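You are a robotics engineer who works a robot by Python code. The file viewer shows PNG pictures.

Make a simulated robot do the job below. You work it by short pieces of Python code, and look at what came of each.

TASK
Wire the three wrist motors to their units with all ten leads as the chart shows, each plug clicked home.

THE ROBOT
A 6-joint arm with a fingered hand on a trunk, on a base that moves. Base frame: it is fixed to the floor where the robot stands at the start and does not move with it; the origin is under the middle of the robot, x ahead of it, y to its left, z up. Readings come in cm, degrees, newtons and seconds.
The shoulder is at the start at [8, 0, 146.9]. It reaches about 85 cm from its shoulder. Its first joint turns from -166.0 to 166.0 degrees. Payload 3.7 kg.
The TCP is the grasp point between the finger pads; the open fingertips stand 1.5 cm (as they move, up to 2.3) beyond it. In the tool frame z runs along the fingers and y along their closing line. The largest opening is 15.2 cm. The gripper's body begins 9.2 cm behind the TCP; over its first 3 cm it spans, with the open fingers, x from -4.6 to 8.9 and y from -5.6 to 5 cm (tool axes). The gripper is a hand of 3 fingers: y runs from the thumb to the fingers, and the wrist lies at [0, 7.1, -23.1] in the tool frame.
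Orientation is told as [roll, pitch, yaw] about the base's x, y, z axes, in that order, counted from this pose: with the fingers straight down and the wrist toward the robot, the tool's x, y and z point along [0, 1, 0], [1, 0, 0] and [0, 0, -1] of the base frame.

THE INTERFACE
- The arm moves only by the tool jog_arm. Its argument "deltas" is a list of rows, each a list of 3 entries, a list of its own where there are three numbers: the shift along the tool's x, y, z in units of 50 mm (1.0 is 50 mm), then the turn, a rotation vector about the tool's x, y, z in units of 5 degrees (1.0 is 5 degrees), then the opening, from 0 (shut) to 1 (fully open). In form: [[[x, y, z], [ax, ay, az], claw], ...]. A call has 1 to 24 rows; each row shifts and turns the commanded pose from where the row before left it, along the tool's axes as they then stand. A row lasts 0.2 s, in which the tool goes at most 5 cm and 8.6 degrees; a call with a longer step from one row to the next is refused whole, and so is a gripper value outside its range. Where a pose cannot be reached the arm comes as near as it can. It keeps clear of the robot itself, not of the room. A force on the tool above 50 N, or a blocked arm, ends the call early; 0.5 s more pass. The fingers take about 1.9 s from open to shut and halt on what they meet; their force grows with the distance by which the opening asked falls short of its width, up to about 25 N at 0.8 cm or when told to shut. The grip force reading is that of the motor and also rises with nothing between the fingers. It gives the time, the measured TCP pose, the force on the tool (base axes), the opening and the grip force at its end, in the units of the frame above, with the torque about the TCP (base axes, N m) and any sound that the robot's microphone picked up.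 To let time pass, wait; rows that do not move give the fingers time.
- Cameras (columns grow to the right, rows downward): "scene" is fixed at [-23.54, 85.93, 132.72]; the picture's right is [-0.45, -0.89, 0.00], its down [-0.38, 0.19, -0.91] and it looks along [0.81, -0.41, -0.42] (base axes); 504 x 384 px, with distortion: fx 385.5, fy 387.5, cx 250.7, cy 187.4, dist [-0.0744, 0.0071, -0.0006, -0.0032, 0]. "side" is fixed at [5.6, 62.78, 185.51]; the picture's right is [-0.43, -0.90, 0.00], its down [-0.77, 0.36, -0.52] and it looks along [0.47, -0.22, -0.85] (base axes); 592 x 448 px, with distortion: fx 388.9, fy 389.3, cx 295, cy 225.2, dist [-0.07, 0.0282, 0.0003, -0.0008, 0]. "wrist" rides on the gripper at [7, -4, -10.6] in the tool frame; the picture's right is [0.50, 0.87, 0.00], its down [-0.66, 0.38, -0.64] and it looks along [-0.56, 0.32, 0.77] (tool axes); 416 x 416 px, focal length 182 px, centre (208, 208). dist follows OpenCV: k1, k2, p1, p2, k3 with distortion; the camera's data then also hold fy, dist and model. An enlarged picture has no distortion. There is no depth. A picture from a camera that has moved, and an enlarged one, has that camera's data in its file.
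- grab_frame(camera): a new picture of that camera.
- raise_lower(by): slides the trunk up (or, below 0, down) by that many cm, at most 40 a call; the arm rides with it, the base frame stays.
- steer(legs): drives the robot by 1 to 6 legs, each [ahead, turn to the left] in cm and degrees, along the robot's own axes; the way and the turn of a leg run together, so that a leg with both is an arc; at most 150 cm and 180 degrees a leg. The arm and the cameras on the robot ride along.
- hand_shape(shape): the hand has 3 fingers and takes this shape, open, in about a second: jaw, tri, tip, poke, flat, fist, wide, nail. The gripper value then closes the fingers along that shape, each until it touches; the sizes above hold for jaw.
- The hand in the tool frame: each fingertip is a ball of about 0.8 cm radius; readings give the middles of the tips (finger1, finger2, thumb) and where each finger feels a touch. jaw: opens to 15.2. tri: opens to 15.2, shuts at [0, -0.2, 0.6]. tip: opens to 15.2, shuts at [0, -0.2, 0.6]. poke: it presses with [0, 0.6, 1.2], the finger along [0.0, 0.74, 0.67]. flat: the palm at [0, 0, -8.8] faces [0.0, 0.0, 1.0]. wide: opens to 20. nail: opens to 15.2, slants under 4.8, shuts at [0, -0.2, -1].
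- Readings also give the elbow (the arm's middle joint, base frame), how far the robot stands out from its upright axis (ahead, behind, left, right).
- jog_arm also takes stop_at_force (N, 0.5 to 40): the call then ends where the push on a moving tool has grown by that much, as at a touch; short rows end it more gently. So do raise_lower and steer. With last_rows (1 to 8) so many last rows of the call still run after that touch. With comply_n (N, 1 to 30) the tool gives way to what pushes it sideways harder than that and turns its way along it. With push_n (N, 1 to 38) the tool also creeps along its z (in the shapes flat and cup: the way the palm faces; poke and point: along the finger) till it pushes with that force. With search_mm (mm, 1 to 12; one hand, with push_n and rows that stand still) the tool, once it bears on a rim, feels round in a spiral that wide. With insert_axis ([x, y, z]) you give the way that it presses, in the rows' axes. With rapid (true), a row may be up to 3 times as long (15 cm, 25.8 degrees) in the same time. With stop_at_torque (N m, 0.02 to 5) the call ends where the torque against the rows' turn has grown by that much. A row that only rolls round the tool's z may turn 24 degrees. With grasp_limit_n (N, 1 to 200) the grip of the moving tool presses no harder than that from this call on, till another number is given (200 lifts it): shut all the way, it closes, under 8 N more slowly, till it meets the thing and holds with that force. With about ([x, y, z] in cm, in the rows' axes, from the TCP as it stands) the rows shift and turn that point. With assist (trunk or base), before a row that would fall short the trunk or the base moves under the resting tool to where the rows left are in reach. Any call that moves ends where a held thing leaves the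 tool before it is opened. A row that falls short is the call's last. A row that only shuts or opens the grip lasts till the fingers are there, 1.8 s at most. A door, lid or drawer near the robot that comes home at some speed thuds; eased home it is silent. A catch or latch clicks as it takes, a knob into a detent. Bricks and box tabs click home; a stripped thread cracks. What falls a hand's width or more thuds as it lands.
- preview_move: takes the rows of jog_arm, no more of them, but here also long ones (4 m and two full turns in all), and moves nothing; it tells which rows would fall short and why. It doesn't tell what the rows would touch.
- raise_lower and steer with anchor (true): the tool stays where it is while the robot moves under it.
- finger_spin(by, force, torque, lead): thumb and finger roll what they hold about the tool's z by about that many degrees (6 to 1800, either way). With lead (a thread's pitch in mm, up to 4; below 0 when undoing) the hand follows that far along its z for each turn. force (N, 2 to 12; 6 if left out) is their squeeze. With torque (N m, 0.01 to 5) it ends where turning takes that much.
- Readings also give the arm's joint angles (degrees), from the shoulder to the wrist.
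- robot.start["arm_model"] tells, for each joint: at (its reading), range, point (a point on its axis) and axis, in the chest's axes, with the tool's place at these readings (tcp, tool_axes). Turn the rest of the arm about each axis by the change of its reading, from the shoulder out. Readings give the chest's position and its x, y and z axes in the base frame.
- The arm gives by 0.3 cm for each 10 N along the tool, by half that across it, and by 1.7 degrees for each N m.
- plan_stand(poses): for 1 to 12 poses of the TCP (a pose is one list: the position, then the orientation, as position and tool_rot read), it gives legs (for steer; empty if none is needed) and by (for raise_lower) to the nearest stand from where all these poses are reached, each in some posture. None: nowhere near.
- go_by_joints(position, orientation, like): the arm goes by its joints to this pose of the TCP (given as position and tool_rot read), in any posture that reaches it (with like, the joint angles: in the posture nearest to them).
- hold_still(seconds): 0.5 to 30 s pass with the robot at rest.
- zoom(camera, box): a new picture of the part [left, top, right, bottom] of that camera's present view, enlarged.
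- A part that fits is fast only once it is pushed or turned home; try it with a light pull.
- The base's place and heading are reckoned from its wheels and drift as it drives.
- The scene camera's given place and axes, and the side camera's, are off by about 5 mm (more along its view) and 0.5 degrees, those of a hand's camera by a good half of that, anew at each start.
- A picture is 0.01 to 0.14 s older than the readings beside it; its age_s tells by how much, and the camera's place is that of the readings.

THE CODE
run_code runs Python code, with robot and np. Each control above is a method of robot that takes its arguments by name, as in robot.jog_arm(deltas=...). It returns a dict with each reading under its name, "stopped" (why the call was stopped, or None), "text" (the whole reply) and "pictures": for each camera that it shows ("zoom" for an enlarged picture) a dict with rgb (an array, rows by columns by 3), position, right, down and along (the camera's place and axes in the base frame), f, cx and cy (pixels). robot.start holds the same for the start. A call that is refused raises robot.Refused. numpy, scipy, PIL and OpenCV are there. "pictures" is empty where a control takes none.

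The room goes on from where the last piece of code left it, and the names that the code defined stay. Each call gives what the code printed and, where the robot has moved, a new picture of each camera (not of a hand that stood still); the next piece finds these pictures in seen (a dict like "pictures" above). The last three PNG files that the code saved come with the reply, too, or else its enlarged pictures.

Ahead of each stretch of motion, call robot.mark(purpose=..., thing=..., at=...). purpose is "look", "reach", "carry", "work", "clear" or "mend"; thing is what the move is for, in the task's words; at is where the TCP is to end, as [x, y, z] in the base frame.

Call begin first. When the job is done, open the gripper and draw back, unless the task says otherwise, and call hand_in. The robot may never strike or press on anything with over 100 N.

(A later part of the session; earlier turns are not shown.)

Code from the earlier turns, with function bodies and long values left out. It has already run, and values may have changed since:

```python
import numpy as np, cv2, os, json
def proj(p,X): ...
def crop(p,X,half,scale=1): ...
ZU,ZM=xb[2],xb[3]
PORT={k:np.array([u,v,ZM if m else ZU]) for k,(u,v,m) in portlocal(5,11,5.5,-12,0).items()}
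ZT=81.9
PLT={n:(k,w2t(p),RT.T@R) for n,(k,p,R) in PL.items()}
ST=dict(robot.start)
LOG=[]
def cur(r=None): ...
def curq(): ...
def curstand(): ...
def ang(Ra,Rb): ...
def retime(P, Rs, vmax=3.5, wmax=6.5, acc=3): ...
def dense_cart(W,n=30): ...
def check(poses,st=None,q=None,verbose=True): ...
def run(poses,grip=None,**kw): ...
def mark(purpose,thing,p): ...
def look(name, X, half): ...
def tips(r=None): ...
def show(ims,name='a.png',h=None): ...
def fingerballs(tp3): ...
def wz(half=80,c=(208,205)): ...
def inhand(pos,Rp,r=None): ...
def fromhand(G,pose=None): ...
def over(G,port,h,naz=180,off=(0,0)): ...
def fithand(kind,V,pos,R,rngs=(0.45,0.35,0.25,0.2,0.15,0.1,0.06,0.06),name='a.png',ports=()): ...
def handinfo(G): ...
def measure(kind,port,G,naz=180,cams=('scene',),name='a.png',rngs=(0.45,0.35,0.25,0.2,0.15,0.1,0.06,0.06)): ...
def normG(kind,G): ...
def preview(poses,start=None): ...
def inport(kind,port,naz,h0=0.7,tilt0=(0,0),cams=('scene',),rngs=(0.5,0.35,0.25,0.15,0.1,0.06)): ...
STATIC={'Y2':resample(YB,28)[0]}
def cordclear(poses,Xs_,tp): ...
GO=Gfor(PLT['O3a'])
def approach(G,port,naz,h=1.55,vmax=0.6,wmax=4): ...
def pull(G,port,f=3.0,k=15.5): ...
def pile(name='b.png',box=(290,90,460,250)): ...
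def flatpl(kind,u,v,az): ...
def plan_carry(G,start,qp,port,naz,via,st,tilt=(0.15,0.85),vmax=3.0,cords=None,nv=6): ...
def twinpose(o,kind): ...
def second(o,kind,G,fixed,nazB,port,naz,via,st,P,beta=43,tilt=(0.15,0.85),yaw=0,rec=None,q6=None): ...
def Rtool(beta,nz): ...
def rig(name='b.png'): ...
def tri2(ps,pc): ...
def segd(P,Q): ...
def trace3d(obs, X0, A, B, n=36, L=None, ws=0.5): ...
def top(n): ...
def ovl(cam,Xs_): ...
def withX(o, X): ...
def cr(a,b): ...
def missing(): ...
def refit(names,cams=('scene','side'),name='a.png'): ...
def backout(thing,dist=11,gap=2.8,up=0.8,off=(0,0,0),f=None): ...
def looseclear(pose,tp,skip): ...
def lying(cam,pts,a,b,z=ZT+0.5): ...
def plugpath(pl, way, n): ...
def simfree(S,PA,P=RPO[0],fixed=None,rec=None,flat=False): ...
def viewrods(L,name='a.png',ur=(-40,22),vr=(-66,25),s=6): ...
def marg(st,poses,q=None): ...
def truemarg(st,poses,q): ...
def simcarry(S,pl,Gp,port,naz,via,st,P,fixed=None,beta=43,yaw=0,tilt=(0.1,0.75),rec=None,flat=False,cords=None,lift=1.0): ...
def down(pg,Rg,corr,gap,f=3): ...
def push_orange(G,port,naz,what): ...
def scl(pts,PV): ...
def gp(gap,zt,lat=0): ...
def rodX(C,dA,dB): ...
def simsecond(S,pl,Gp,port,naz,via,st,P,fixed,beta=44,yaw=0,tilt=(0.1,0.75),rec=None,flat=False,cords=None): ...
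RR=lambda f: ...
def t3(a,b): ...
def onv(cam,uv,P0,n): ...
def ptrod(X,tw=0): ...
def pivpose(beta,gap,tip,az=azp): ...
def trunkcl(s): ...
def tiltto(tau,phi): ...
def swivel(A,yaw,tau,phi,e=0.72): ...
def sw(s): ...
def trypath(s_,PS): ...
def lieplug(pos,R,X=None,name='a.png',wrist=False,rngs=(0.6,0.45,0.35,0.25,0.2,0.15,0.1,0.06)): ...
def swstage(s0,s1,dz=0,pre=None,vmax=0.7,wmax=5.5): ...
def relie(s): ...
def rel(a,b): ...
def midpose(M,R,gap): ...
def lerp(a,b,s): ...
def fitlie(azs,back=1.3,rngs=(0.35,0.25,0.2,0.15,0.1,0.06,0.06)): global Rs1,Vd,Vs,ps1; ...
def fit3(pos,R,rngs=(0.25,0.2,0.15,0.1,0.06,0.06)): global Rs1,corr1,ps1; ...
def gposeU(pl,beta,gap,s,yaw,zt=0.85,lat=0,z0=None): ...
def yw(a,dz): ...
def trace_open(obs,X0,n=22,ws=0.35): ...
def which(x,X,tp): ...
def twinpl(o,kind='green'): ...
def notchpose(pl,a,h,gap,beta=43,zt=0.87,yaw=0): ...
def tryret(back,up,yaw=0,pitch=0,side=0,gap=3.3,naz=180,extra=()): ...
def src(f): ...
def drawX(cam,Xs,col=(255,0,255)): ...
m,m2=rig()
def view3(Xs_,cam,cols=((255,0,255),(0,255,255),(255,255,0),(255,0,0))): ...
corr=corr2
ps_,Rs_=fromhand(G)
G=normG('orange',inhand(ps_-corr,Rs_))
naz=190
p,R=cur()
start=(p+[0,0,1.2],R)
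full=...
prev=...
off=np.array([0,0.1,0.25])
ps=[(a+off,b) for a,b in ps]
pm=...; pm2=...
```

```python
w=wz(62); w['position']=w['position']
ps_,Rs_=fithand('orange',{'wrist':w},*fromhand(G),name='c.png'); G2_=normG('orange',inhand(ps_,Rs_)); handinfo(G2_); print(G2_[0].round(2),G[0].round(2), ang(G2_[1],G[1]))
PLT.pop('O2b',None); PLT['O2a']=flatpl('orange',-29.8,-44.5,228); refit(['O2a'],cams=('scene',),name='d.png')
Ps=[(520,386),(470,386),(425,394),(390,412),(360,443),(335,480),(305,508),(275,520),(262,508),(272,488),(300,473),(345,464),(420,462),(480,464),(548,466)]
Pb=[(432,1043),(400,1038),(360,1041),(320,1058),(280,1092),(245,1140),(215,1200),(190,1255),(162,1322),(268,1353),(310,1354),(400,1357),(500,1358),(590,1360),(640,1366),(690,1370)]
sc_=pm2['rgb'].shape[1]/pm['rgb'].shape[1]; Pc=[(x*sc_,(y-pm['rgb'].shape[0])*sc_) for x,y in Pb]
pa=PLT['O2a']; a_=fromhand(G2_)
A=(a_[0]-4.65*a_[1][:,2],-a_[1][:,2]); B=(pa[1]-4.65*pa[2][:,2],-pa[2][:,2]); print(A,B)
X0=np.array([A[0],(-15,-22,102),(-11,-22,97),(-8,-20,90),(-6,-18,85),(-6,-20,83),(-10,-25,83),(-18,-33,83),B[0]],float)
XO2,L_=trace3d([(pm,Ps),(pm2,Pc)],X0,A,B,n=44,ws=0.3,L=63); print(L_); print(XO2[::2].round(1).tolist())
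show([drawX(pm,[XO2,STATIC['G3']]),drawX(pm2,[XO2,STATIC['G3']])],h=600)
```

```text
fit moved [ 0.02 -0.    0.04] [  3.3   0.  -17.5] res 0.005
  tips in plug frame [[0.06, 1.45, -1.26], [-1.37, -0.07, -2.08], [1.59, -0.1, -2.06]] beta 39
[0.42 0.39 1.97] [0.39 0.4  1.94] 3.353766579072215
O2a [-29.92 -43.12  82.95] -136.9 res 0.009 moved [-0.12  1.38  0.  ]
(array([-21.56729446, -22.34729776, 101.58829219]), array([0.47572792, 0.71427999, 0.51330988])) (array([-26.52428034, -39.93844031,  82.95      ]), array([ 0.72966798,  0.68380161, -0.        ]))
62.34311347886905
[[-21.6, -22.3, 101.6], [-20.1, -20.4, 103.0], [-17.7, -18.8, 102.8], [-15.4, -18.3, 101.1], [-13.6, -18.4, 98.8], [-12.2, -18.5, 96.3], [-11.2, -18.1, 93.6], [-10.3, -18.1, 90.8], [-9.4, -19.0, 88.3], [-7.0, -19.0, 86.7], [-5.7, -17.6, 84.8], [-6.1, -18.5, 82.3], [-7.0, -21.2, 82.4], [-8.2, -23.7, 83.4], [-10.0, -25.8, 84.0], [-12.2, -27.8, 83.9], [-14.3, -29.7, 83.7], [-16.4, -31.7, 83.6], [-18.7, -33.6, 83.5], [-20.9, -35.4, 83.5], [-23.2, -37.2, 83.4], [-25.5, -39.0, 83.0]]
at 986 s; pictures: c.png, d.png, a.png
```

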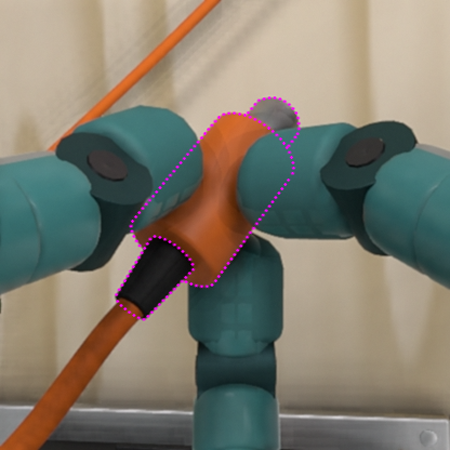

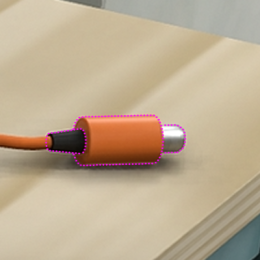

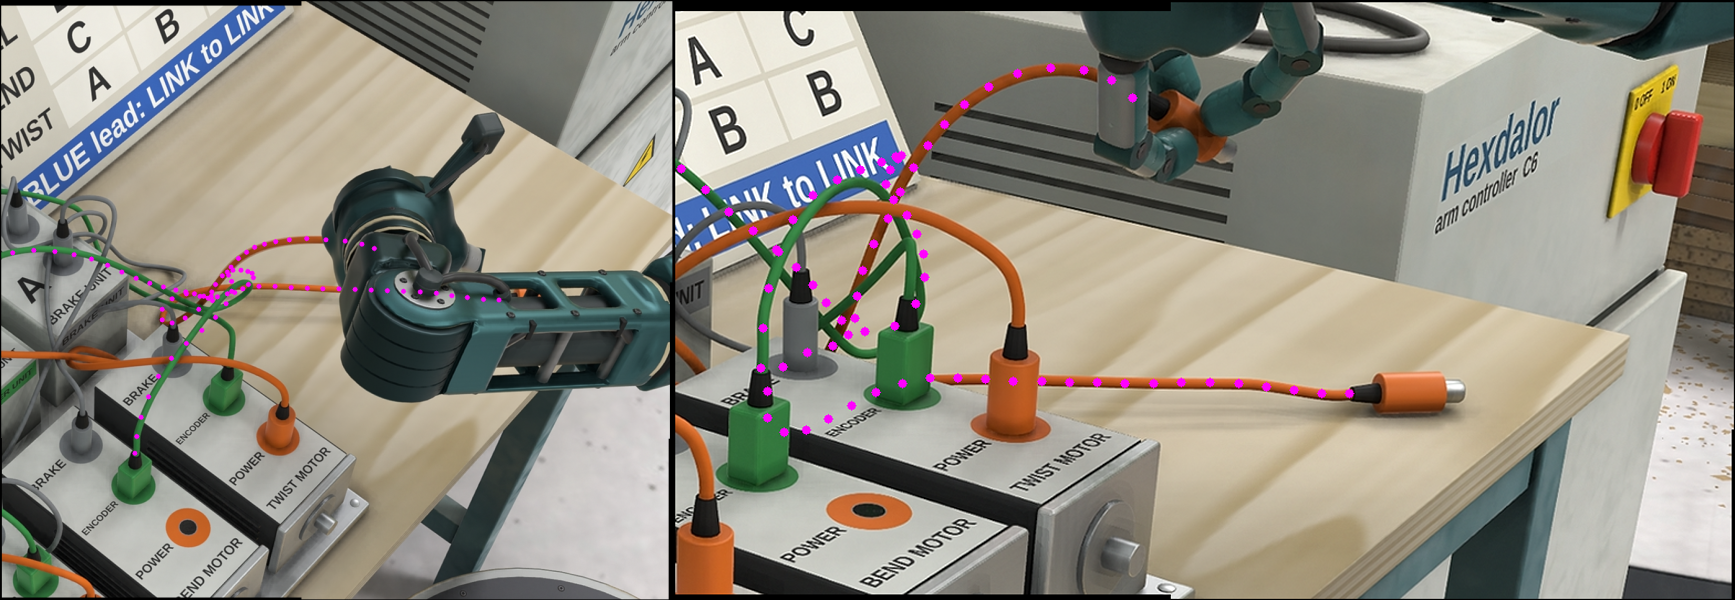

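```python
G=G2_
PsG=[(222,728),(228,680),(250,625),(285,568),(320,520),(355,478),(385,457),(402,458),(404,470),(385,487),(350,499),(310,494),(270,477),(230,450),(190,425),(140,408),(80,403),(30,405),(5,410)]
PbG=[(90,1345),(92,1290),(105,1230),(135,1180),(170,1157),(195,1152),(222,1170),(242,1205),(255,1250),(252,1285),(205,1329),(180,1322),(155,1298),(120,1255),(75,1205),(30,1158),(5,1135)]
PcG=[(x*sc_,(y-pm['rgb'].shape[0])*sc_) for x,y in PbG]
A=(PORT['encA']+[0,0,4.7],np.array([0,0,1.])); B=(PORT['bendE']+[0,0,4.7],np.array([0,0,1.]))
X0=np.array([A[0],(-0.1,-1.2,100.5),(-1.7,-3.7,101.7),(-3.6,-6.3,101),(-5.3,-8.6,99.4),(-8,-12.6,95),(-10,-16,91),(-12,-19,89.5),(-13,-20,92),(-13.5,-18,95.5),(-14,-14,98.5),(-14.5,-9,100),(-16,-4,99.5),(-17.2,-0.6,96.5),B[0]],float)
XG3,L_=trace3d([(pm,PsG),(pm2,PcG),(m2,[(640,213),(605,222),(580,245),(568,280)])],X0,A,B,n=44,ws=0.4); print(L_,XG3[::2].round(1).tolist())
A=(a_[0]-4.65*a_[1][:,2],-a_[1][:,2]); B=(pa[1]-4.65*pa[2][:,2],-pa[2][:,2])
X0=np.array([A[0],(-16,-20,102),(-12,-20,97),(-9,-20,90),(-7,-19,85),(-6,-20,82.5),(-8,-23,83),(-18,-33,83),B[0]],float)
XO2,L_=trace3d([(pm,Ps),(pm2,Pc)],X0,A,B,n=44,ws=0.6); print(L_); print(XO2[::2].round(1).tolist())
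show([drawX(pm,[XO2,XG3]),drawX(pm2,[XO2,XG3])],h=600)
```

```text
62.387311974219564 [[0.0, 0.0, 97.6], [-0.2, -0.8, 100.3], [-1.3, -3.0, 101.7], [-2.9, -5.4, 101.3], [-4.2, -7.7, 100.2], [-5.3, -9.8, 98.6], [-6.5, -11.5, 96.5], [-8.0, -12.9, 94.5], [-9.1, -14.4, 92.3], [-9.5, -16.2, 90.0], [-10.1, -18.1, 88.0], [-11.6, -20.3, 88.1], [-12.6, -20.5, 90.7], [-12.9, -19.1, 93.3], [-13.4, -17.1, 95.4], [-14.0, -14.9, 97.2], [-14.6, -12.4, 98.6], [-15.3, -9.8, 99.6], [-16.0, -7.0, 100.1], [-16.4, -4.1, 99.9], [-17.0, -1.7, 98.5], [-17.4, -0.2, 96.0]]
62.10915543580372
[[-21.6, -22.3, 101.6], [-20.1, -20.4, 103.0], [-17.7, -18.8, 102.8], [-15.4, -18.3, 101.1], [-13.6, -18.3, 98.8], [-12.2, -18.4, 96.3], [-11.1, -18.2, 93.6], [-10.2, -18.5, 90.9], [-9.1, -19.2, 88.4], [-6.9, -19.0, 86.6], [-5.6, -17.6, 84.6], [-6.1, -18.6, 82.3], [-6.8, -21.3, 82.5], [-7.8, -23.8, 83.5], [-9.9, -25.8, 83.9], [-12.1, -27.7, 83.9], [-14.3, -29.7, 83.7], [-16.4, -31.6, 83.6], [-18.6, -33.5, 83.5], [-20.9, -35.4, 83.5], [-23.1, -37.2, 83.3], [-25.4, -39.0, 83.0]]
at 986 s; pictures: a.png
```

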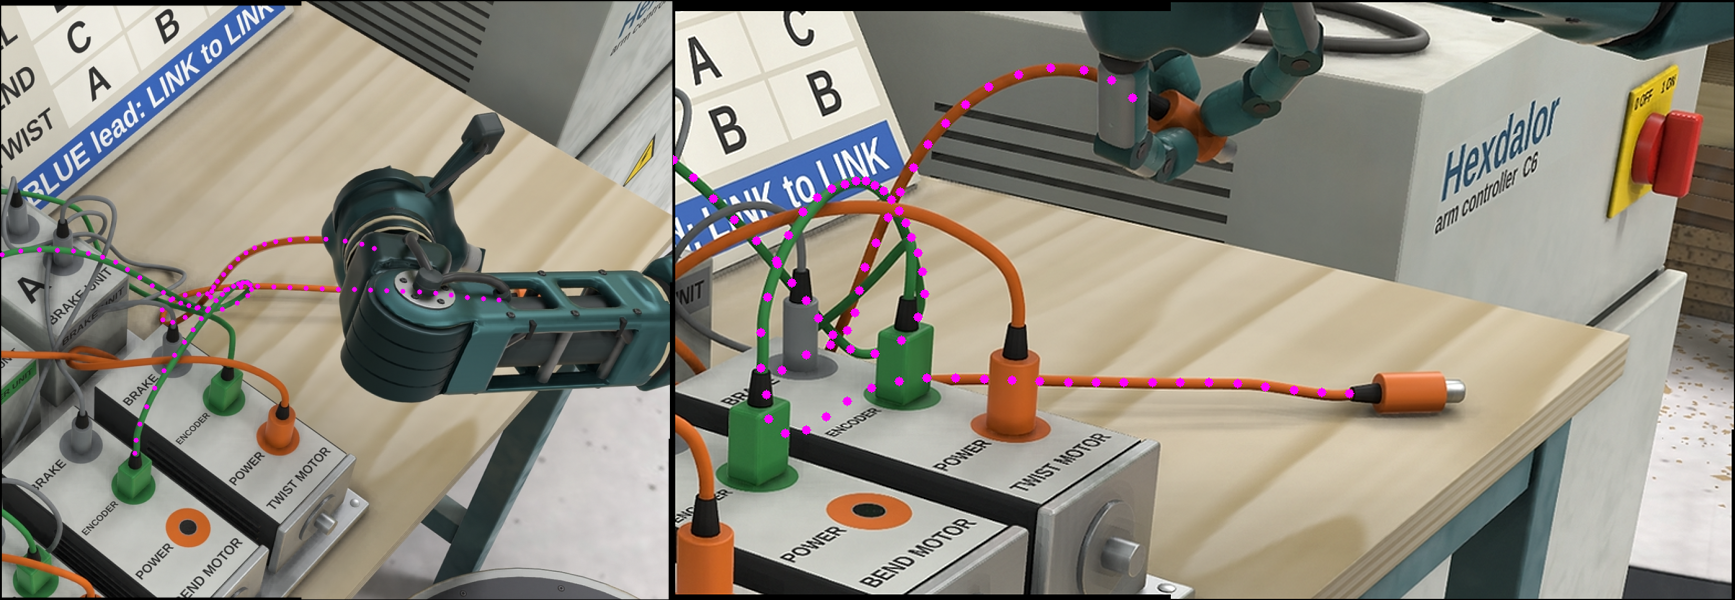

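```python
STATIC['G3']=XG3
Dn,full,c=plan_carry(G,cur(),curq(),'bendP',naz,[(-24.3,-17,102.5),(-25,-7,101.5)],curstand(),tilt=(0.0,0.65),vmax=2.6)
print([fromhand(G,x)[0].round(1).tolist() for x in full[::2]]); print([round(float(fromhand(G,x)[1][2,2]),2) for x in full[::2]])
print(cordclear(full,list(STATIC.values()),ST['fingertips']))
nose=[fromhand(G,x) for x in full]; print([round(min(float(np.linalg.norm(X-(a+1.4*b[:,2]),axis=1).min()) for X in STATIC.values()),1) for a,b in nose])
print(preview(full),len(full))
```

```text
rows 15 margins [111.  60.  31.  79.   5.  46.] hand 6.8 arm 15.3 maxdq 10 end [ -49.    7.   84.  -66. -107.  -48.]
[[-23.8, -25.3, 99.4], [-23.9, -22.6, 100.7], [-24.2, -17.7, 102.2], [-24.8, -12.4, 102.9], [-25.0, -7.1, 101.5], [-24.3, -3.3, 97.9], [-23.3, -0.7, 93.7], [-23.0, -0.0, 92.5]]
[-0.54, -0.64, -0.76, -0.86, -0.94, -0.98, -1.0, -1.0]
[6.7, 6.4, 6.2, 6.4, 5.9, 5.8, 5.9, 6.3, 5.5, 4.9, 4.9, 5.3, 4.6, 4.4, 4.4]
[14.5, 14.1, 13.3, 11.4, 9.2, 7.3, 5.6, 4.6, 4.7, 5.7, 7.3, 6.7, 6.3, 6.4, 6.5]
   preview: every row is in reach
True 15
at 986 s; pictures: scene, wrist, side
```

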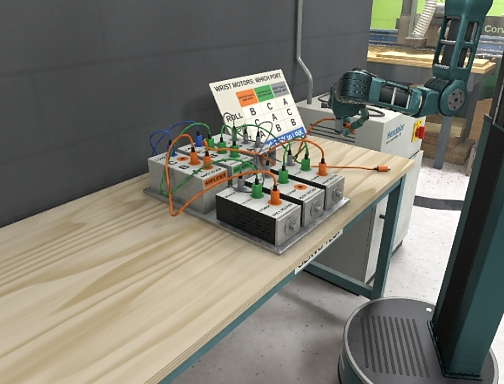

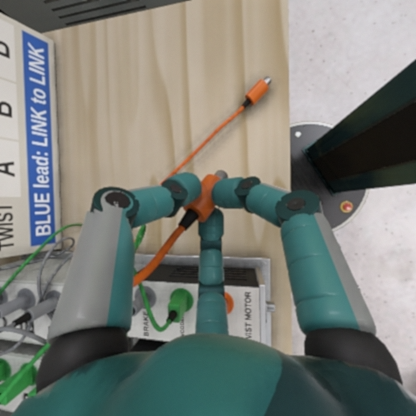

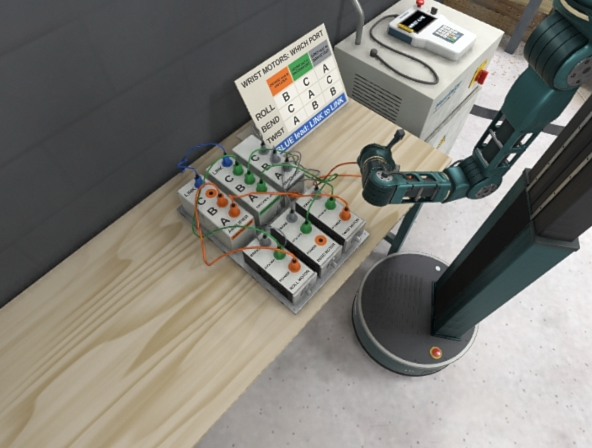

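```python
r=run(full); print(r['fingertips'],r.get('touch'))
Gm,V=measure('orange','bendP',G,naz,cams=('scene','side')); Gm=normG('orange',Gm); handinfo(Gm)
pm,pm2=pile(box=(270,100,450,260))
```

```text
t=989.1 tcp [-23.74  -0.26  94.45] F [ 0.9  0.3 -1.5] gap 2.57 ff 15.6 q [ -49    7   84  -66 -107  -49] zc 146.7 | touch: [[0.41, 0.47, 0.8], [-1.26, 0.41, 0.39], [-0.23, -1.28, 0.39]] ; joints allow a turn about the tool's z of: [20.0, -110.0]
   left [-0.02  0.03 -0.08] 0.39
[[0.88, 0.51, 0.2], [-1.42, 0.88, 0.37], [0.01, -1.76, 0.41]] [[0.41, 0.47, 0.8], [-1.26, 0.41, 0.39], [-0.23, -1.28, 0.39]]
cam fix [ 0.12 -0.27 -0.09  0.17 -0.25 -0.02] res 0.008 n 277
  fit moved [-0.22  0.06 -0.02] [ 0.5 -1.1 -2.7] res 0.009
  true-reading [ 0.15 -0.26 -0.03] plug-port [ 0.08 -0.09  2.67] tilt/yaw [ 1.  -0.3  2.7]
  tips in plug frame [[-0.01, 1.5, -1.12], [-1.47, -0.07, -2.05], [1.53, -0.08, -2.17]] beta 38
at 989 s; pictures: scene, wrist, side, a.png, b.png
```

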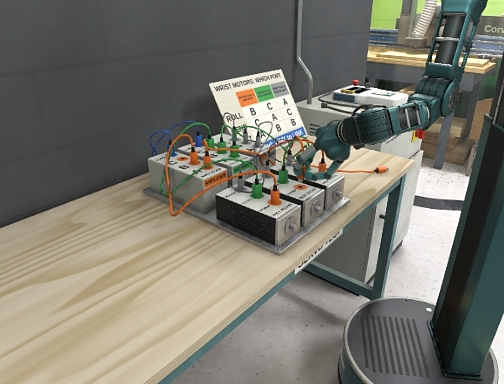

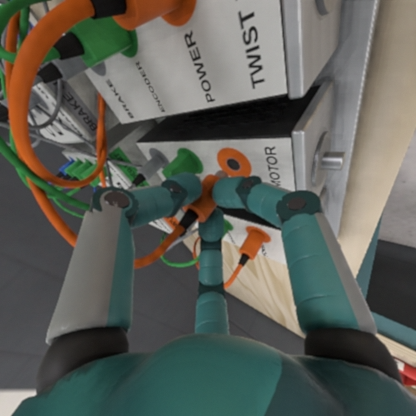

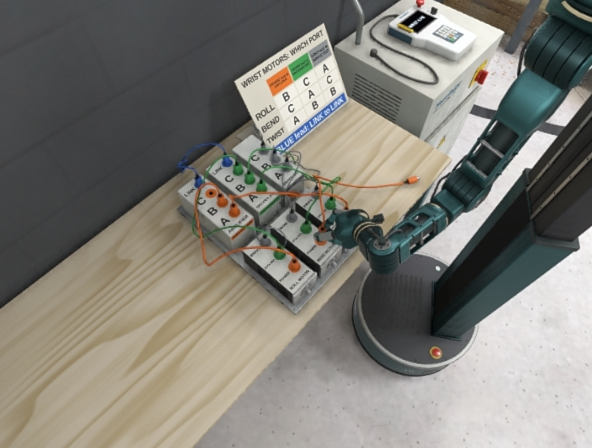

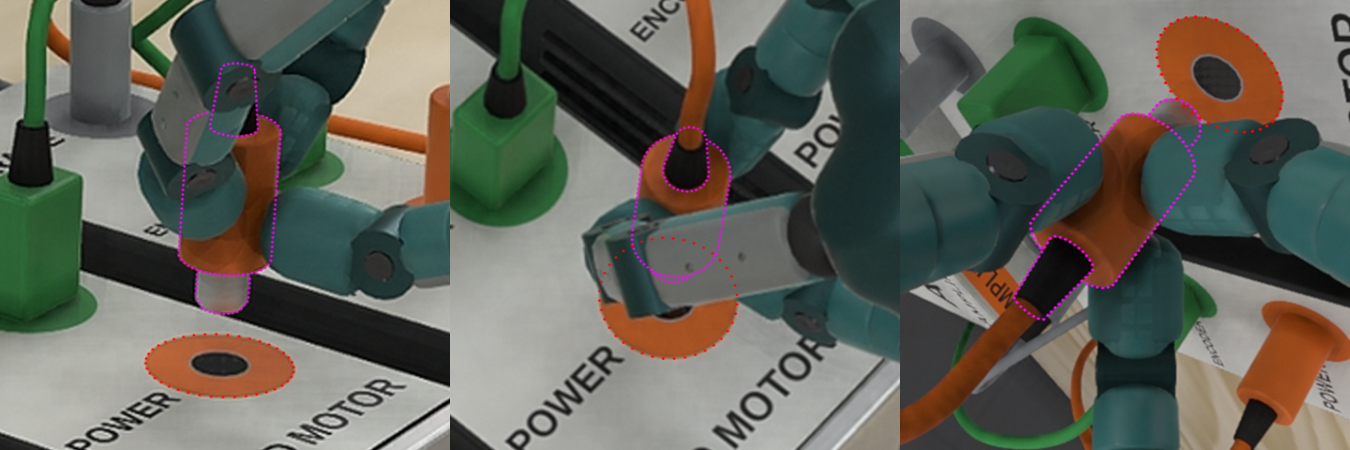

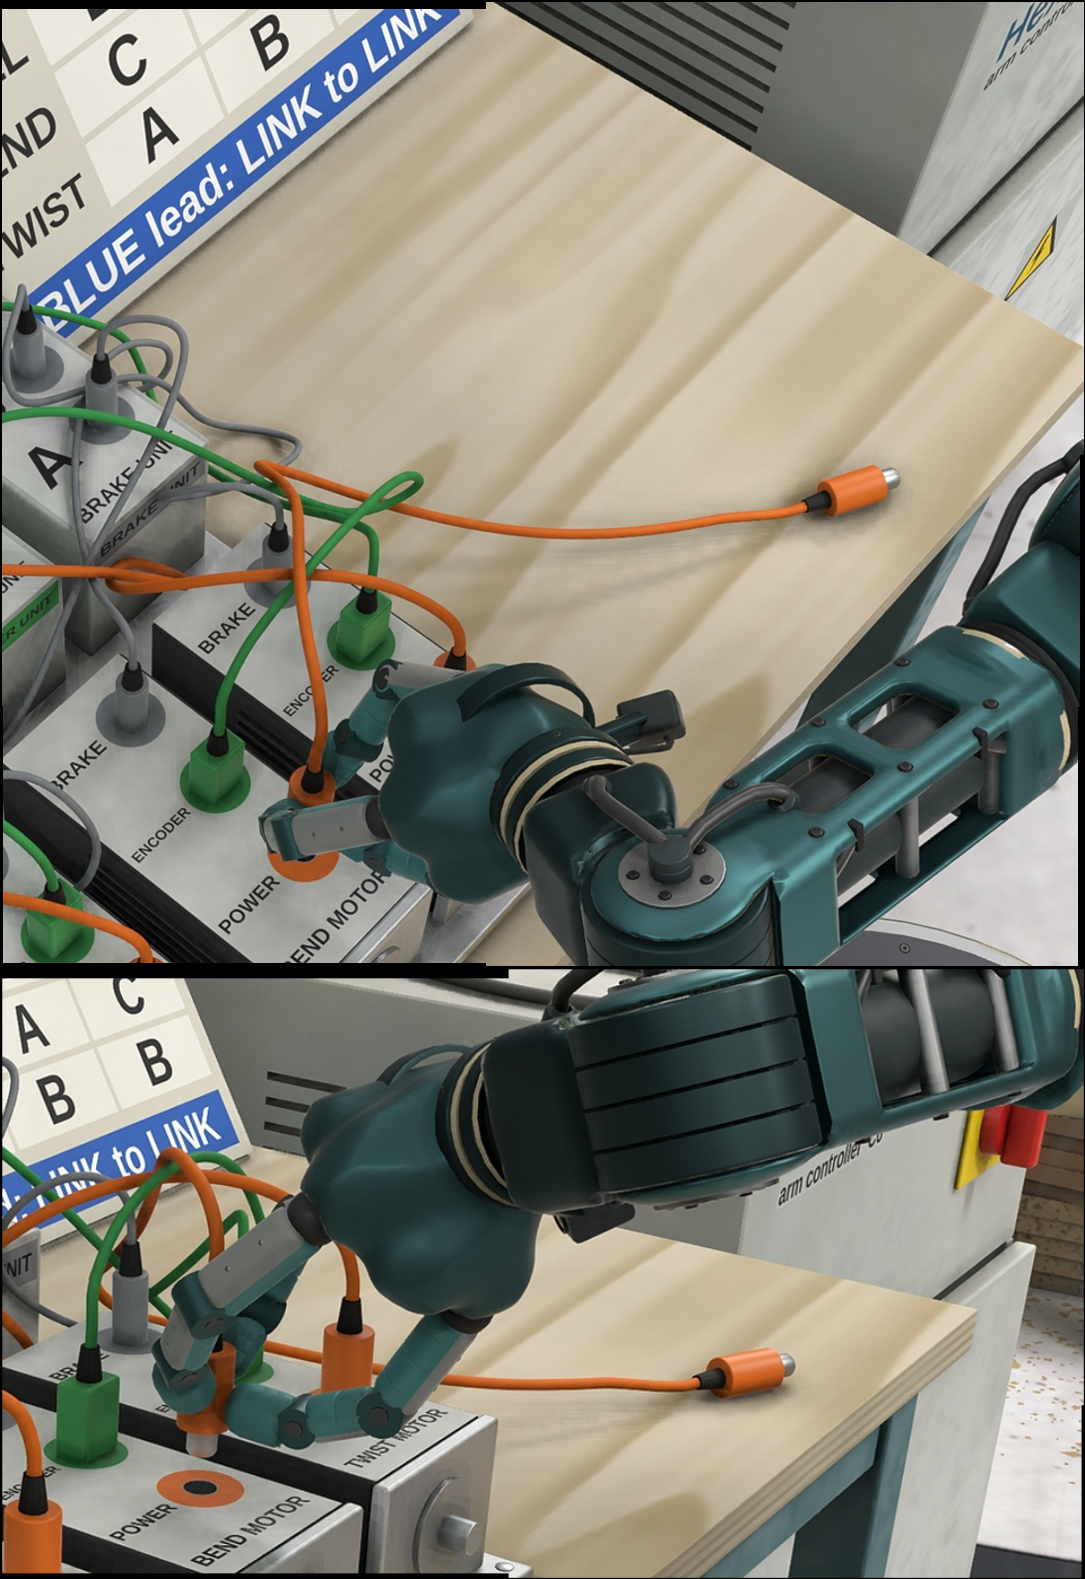

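```python
G=Gm
e=over(G,'bendP',0,naz); B_=fingerballs(ST['fingertips']); P_=B_[:,:3]@e[1].T+e[0]; zz=P_[:,2]-B_[:,3]-ZM; print(zz[:12].round(2))
if zz.min()>0.1:
    approach(G,'bendP',naz,h=1.55)
    Gm,V=measure('orange','bendP',G,naz,cams=('scene','side')); Gm=normG('orange',Gm); handinfo(Gm)
```

```text
[ 0.06  0.05  0.04  0.03 -0.08  0.53  0.99  1.3   2.39  3.48  4.57  5.67]
at 989 s; pictures: none, as the robot has not moved
```

```python
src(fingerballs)
print(np.c_[P_[:6]-PORT['bendP'],B_[:6,3]].round(2))
X=PORT['bendP']+[-1.5,0,3.5]; ims=[]
pt_=(cur()[0]+[0.15,-0.26,-0.03],cur()[1]); Pn=B_[:,:3]@pt_[1].T+pt_[0]
for cm in ('scene','side'):
    v=crop(look(cm,X,6),X,130,3); im=v['rgb'].copy()
    for c_,r_ in list(zip(Pn,B_[:,3]))[:8]:
        x=proj(v,c_); rr_=r_*v['f']/((c_-v['position'])@v['along']); cv2.circle(im,(int(x[0]),int(x[1])),int(rr_),(255,0,255),1)
    ims.append(im)
show(ims,h=780)
```

```text
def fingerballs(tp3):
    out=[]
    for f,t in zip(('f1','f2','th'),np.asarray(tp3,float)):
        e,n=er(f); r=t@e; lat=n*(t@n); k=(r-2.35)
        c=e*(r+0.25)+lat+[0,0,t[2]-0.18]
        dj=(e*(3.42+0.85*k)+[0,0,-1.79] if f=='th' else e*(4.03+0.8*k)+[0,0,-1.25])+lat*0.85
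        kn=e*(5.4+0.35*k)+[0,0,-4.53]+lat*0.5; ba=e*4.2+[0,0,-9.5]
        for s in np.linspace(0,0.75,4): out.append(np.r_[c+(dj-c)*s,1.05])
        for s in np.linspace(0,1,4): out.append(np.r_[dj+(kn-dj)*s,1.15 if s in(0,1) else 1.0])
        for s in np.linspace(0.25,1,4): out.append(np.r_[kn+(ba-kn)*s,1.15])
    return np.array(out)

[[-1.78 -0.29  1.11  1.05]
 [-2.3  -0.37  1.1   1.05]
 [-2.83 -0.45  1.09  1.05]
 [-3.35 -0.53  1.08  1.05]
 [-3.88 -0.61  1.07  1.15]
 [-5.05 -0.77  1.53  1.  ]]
at 989 s; pictures: a.png
```

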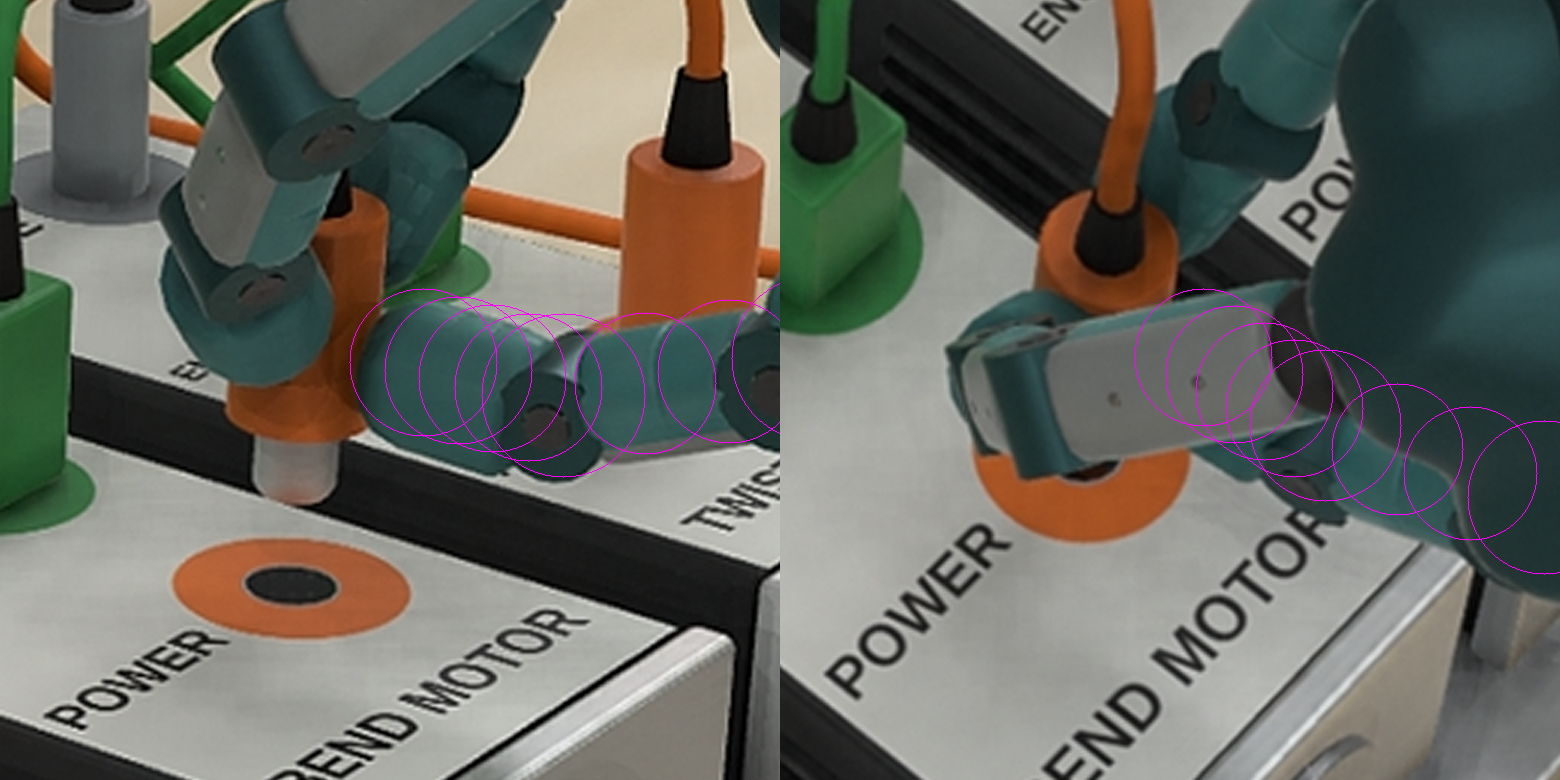

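```python
approach(G,'bendP',naz,h=1.55)
Gm,V=measure('orange','bendP',G,naz,cams=('scene','side')); Gm=normG('orange',Gm); handinfo(Gm)
```

```text
rows 3 margins [115.  74.  65.  98.   8. 124.] hand 5.8 arm 15.8 maxdq 5 end [ -49.   10.   75.  -64. -106.  -43.]
t=990.0 tcp [-2.392e+01 -8.000e-02  9.339e+01] F [0.1 0.1 0. ] gap 2.51 ff 16.2 q [ -49    9   80  -66 -108  -47] zc 146.7 | touch: [[0.34, 0.53, 0.92], [-1.34, 0.47, 0.41], [-0.18, -1.31, 0.42]] ; joints allow a turn about the tool's z of: [20.0, -120.0]
   left [ 0.11 -0.04 -0.05] 0.39
cam fix [ 0.06 -0.19 -0.16  0.1  -0.17 -0.11] res 0.006 n 245
  fit moved [-0.2  -0.03 -0.06] [-0.2  0.1  8.1] res 0.009
  true-reading [ 0.1  -0.2  -0.12] plug-port [-0.01  0.06  1.55] tilt/yaw [ 0.3 -0.  -8.2]
  tips in plug frame [[-0.02, 1.6, -1.17], [-1.49, 0.03, -2.1], [1.51, 0.02, -2.22]] beta 38
at 990 s; pictures: scene, wrist, side, a.png
```

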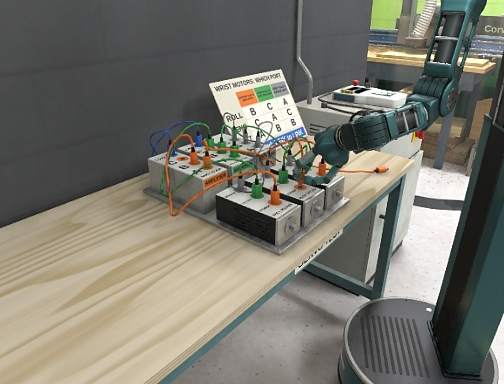

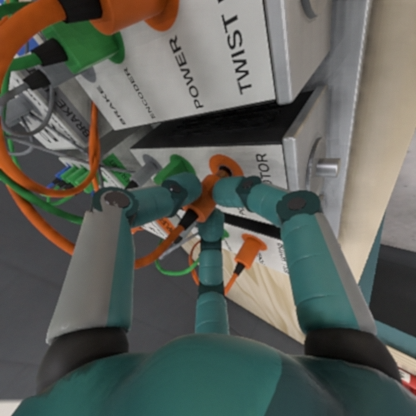

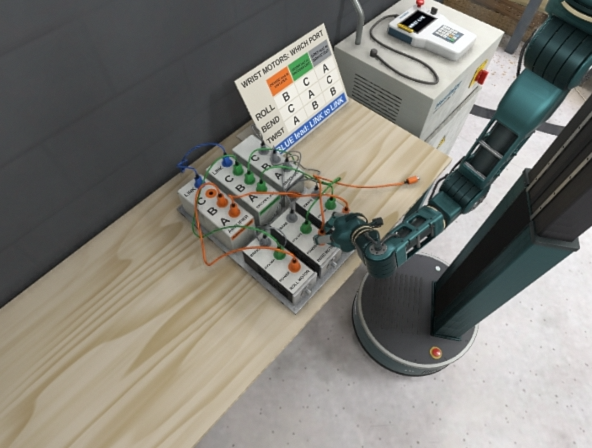

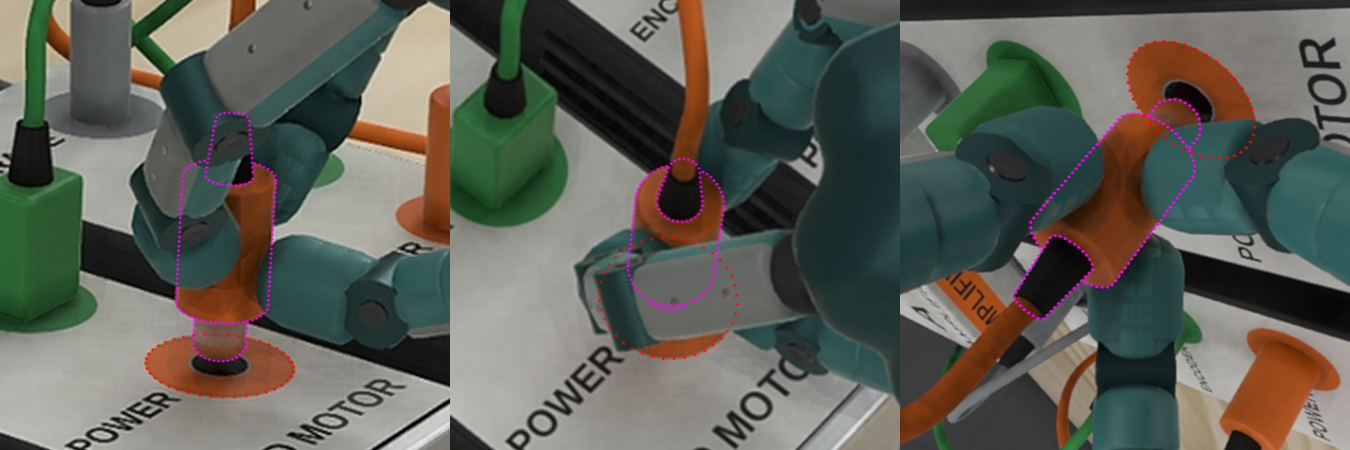

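```python
G=Gm; mark('work','orange plug into BEND power',over(G,'bendP',0,naz)[0])
r=run([over(G,'bendP',h,naz) for h in [1.35,1.2,1.05,0.9,0.75,0.6,0.4]],stop_at_force=3.5); print((fromhand(G)[0]-PORT['bendP']).round(2))
inport('orange','bendP',naz,0.8,cams=('scene','side'),rngs=(0.3,0.25,0.15,0.1,0.06));
```

```text
t=992.0 tcp [-23.94  -0.21  92.59] F [-1.4  0.4 -2.5] gap 2.5 ff 15.9 q [ -49    9   78  -65 -107  -46] zc 146.69 | touch: [[0.31, 0.68, 0.99], [-1.33, 0.43, 0.42], [-0.26, -1.2, 0.46]] ; joints allow a turn about the tool's z of: [20.0, -120.0] ; stopped in row 7: the force on the tool changed by as much as was asked; the commanded pose now lies on the row's line, as far along as the tool got
   left [ 0.04  0.08 -0.35] 0.23
[-0.04 -0.08  0.75]
cam fix [ 0.08 -0.23 -0.08  0.15 -0.25  0.01] res 0.005 n 222
  h 0.71 tilt [1.  0.1] off [-0.02 -0.02] top leans [ 0.   -0.02] res 0.012 true-reading [ 0.11 -0.21 -0.02]
at 992 s; pictures: scene, wrist, side, a.png
```

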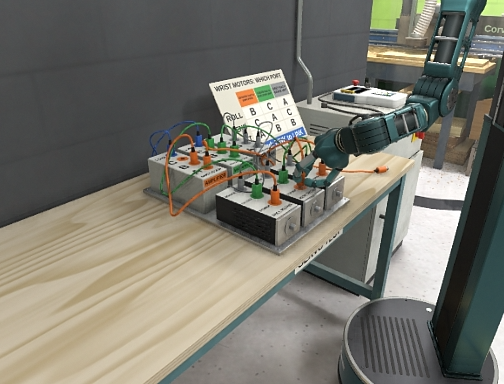

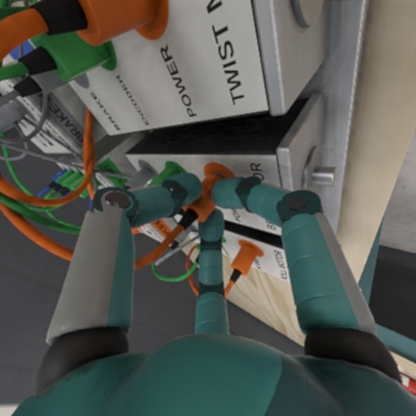

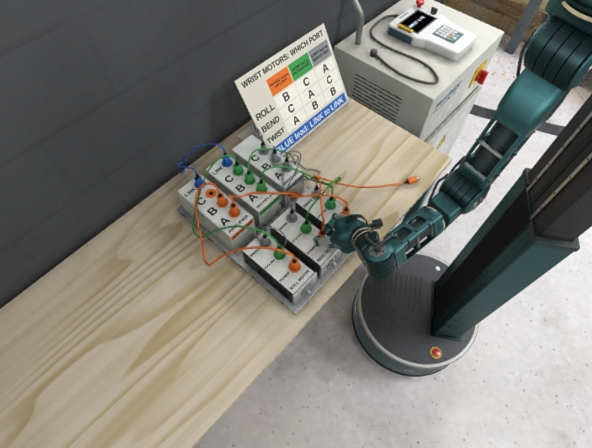

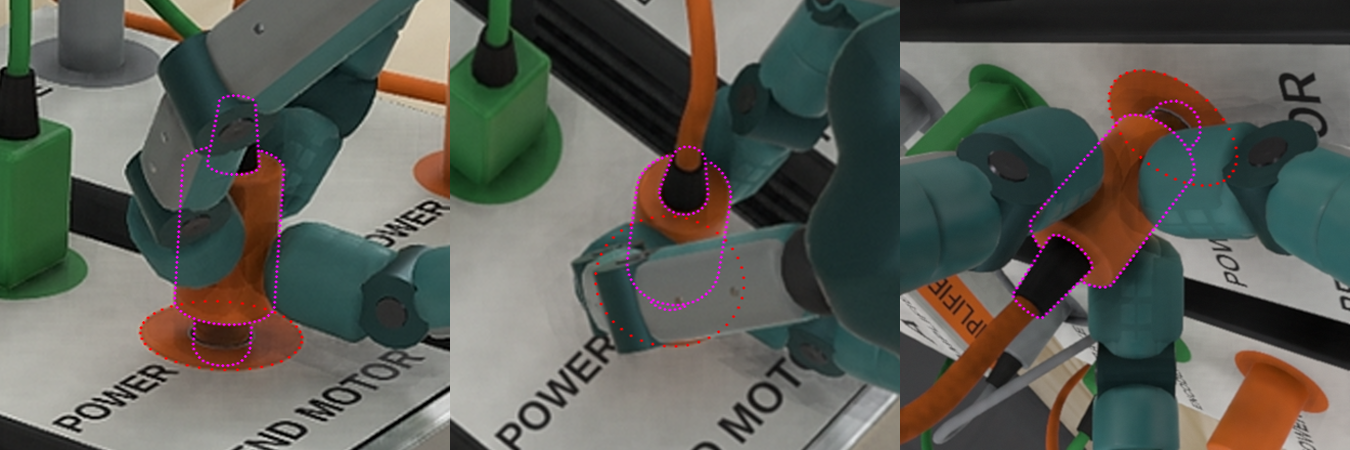

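```python
p,R=cur(); tot=0.71+1.05
r=run([(p+np.array([0,0,-tot*(i+1)/10]),R) for i in range(10)],stop_at_force=18)
inport('orange','bendP',naz,0.05,cams=('scene','side'),rngs=(0.3,0.25,0.15,0.1,0.06));
```

```text
t=994.9 tcp [-24.03  -0.18  91.79] F [-0.5 -0.5  3.6] gap 2.52 ff 16.2 q [ -49   10   75  -65 -106  -43] zc 146.58 | touch: [[0.23, 0.58, 0.86], [-1.31, 0.35, 0.45], [-0.28, -1.26, 0.38]] ; joints allow a turn about the tool's z of: [30.0, -120.0] ; heard: snap ; stopped in row 10: the force on the tool changed by as much as was asked; the commanded pose now lies on the row's line, as far along as the tool got
   left [ 0.08 -0.03 -0.96] 0.57
cam fix [ 0.13 -0.1  -0.14  0.12 -0.25  0.03] res 0.006 n 232
  h 0.00 tilt [ 0.2 -0.6] off [-0.02 -0.02] top leans [-0.01 -0.  ] res 0.009 true-reading [ 0.15 -0.08 -0.09]
at 995 s; pictures: scene, wrist, side, a.png
```

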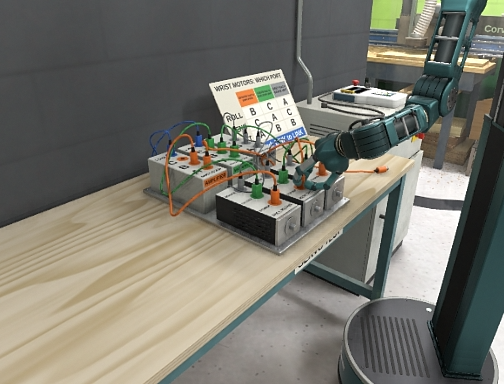

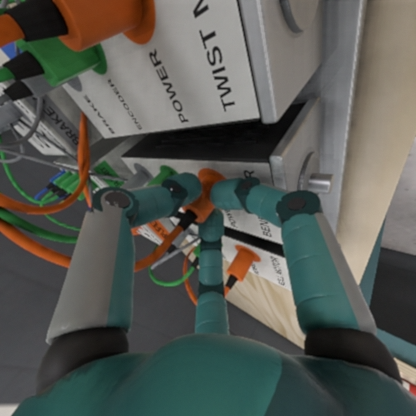

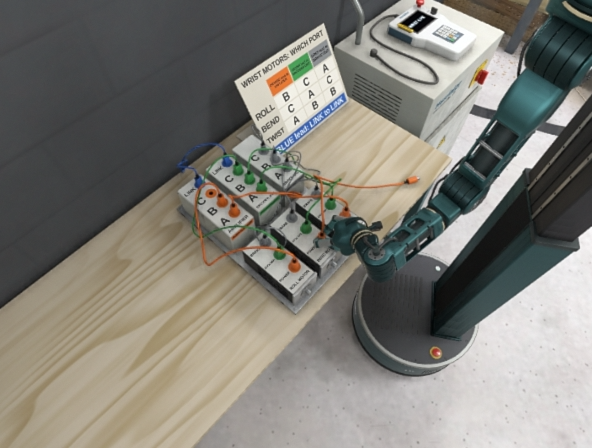

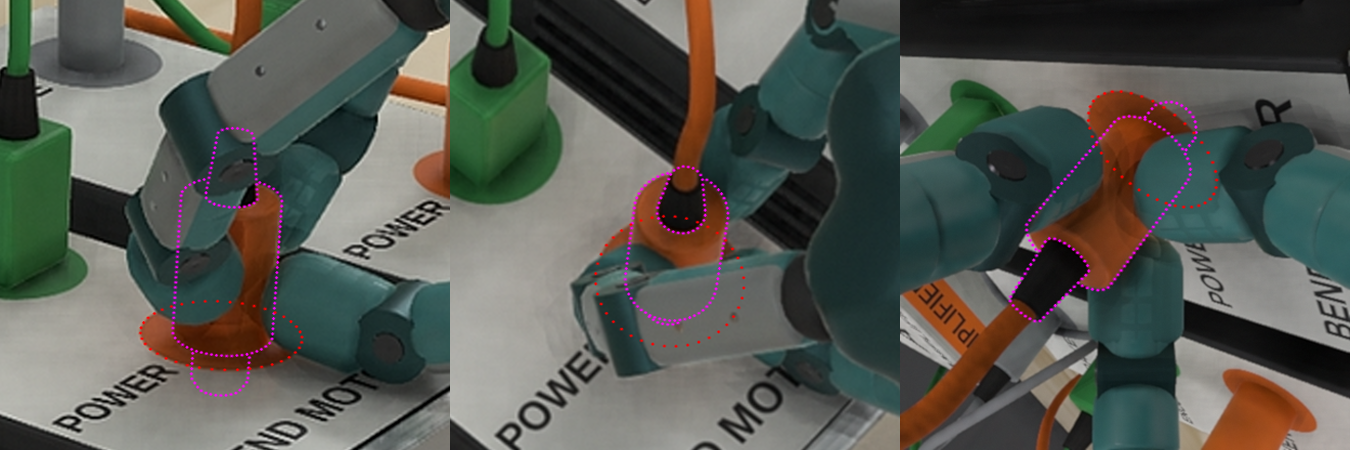

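```python
r=pull(G,'bendP',2.2,14.5)
inport('orange','bendP',naz,0.03,cams=('scene','side'),rngs=(0.3,0.25,0.15,0.1,0.06));
pm,pm2=pile(box=(270,100,450,260))
```

```text
t=995.8 tcp [-23.99  -0.19  91.94] F [-2.1  0.5 -3.6] gap 2.43 ff 16.2 q [ -49    9   76  -65 -106  -44] zc 146.61 | touch: [[0.2, 0.74, 0.93], [-1.24, 0.37, 0.45], [-0.29, -1.24, 0.39]] ; joints allow a turn about the tool's z of: [30.0, -120.0]
   left [-0.04  0.01  0.25] 0.71
   pull 3.6 N, hand rose 0.15 of 0.40
cam fix [ 0.08 -0.3  -0.17  0.1  -0.23 -0.07] res 0.006 n 233
  h 0.01 tilt [ 0.7 -0.1] off [-0.01 -0.03] top leans [-0.   -0.01] res 0.009 true-reading [ 0.11 -0.3  -0.12]
at 996 s; pictures: scene, wrist, side, a.png, b.png
```

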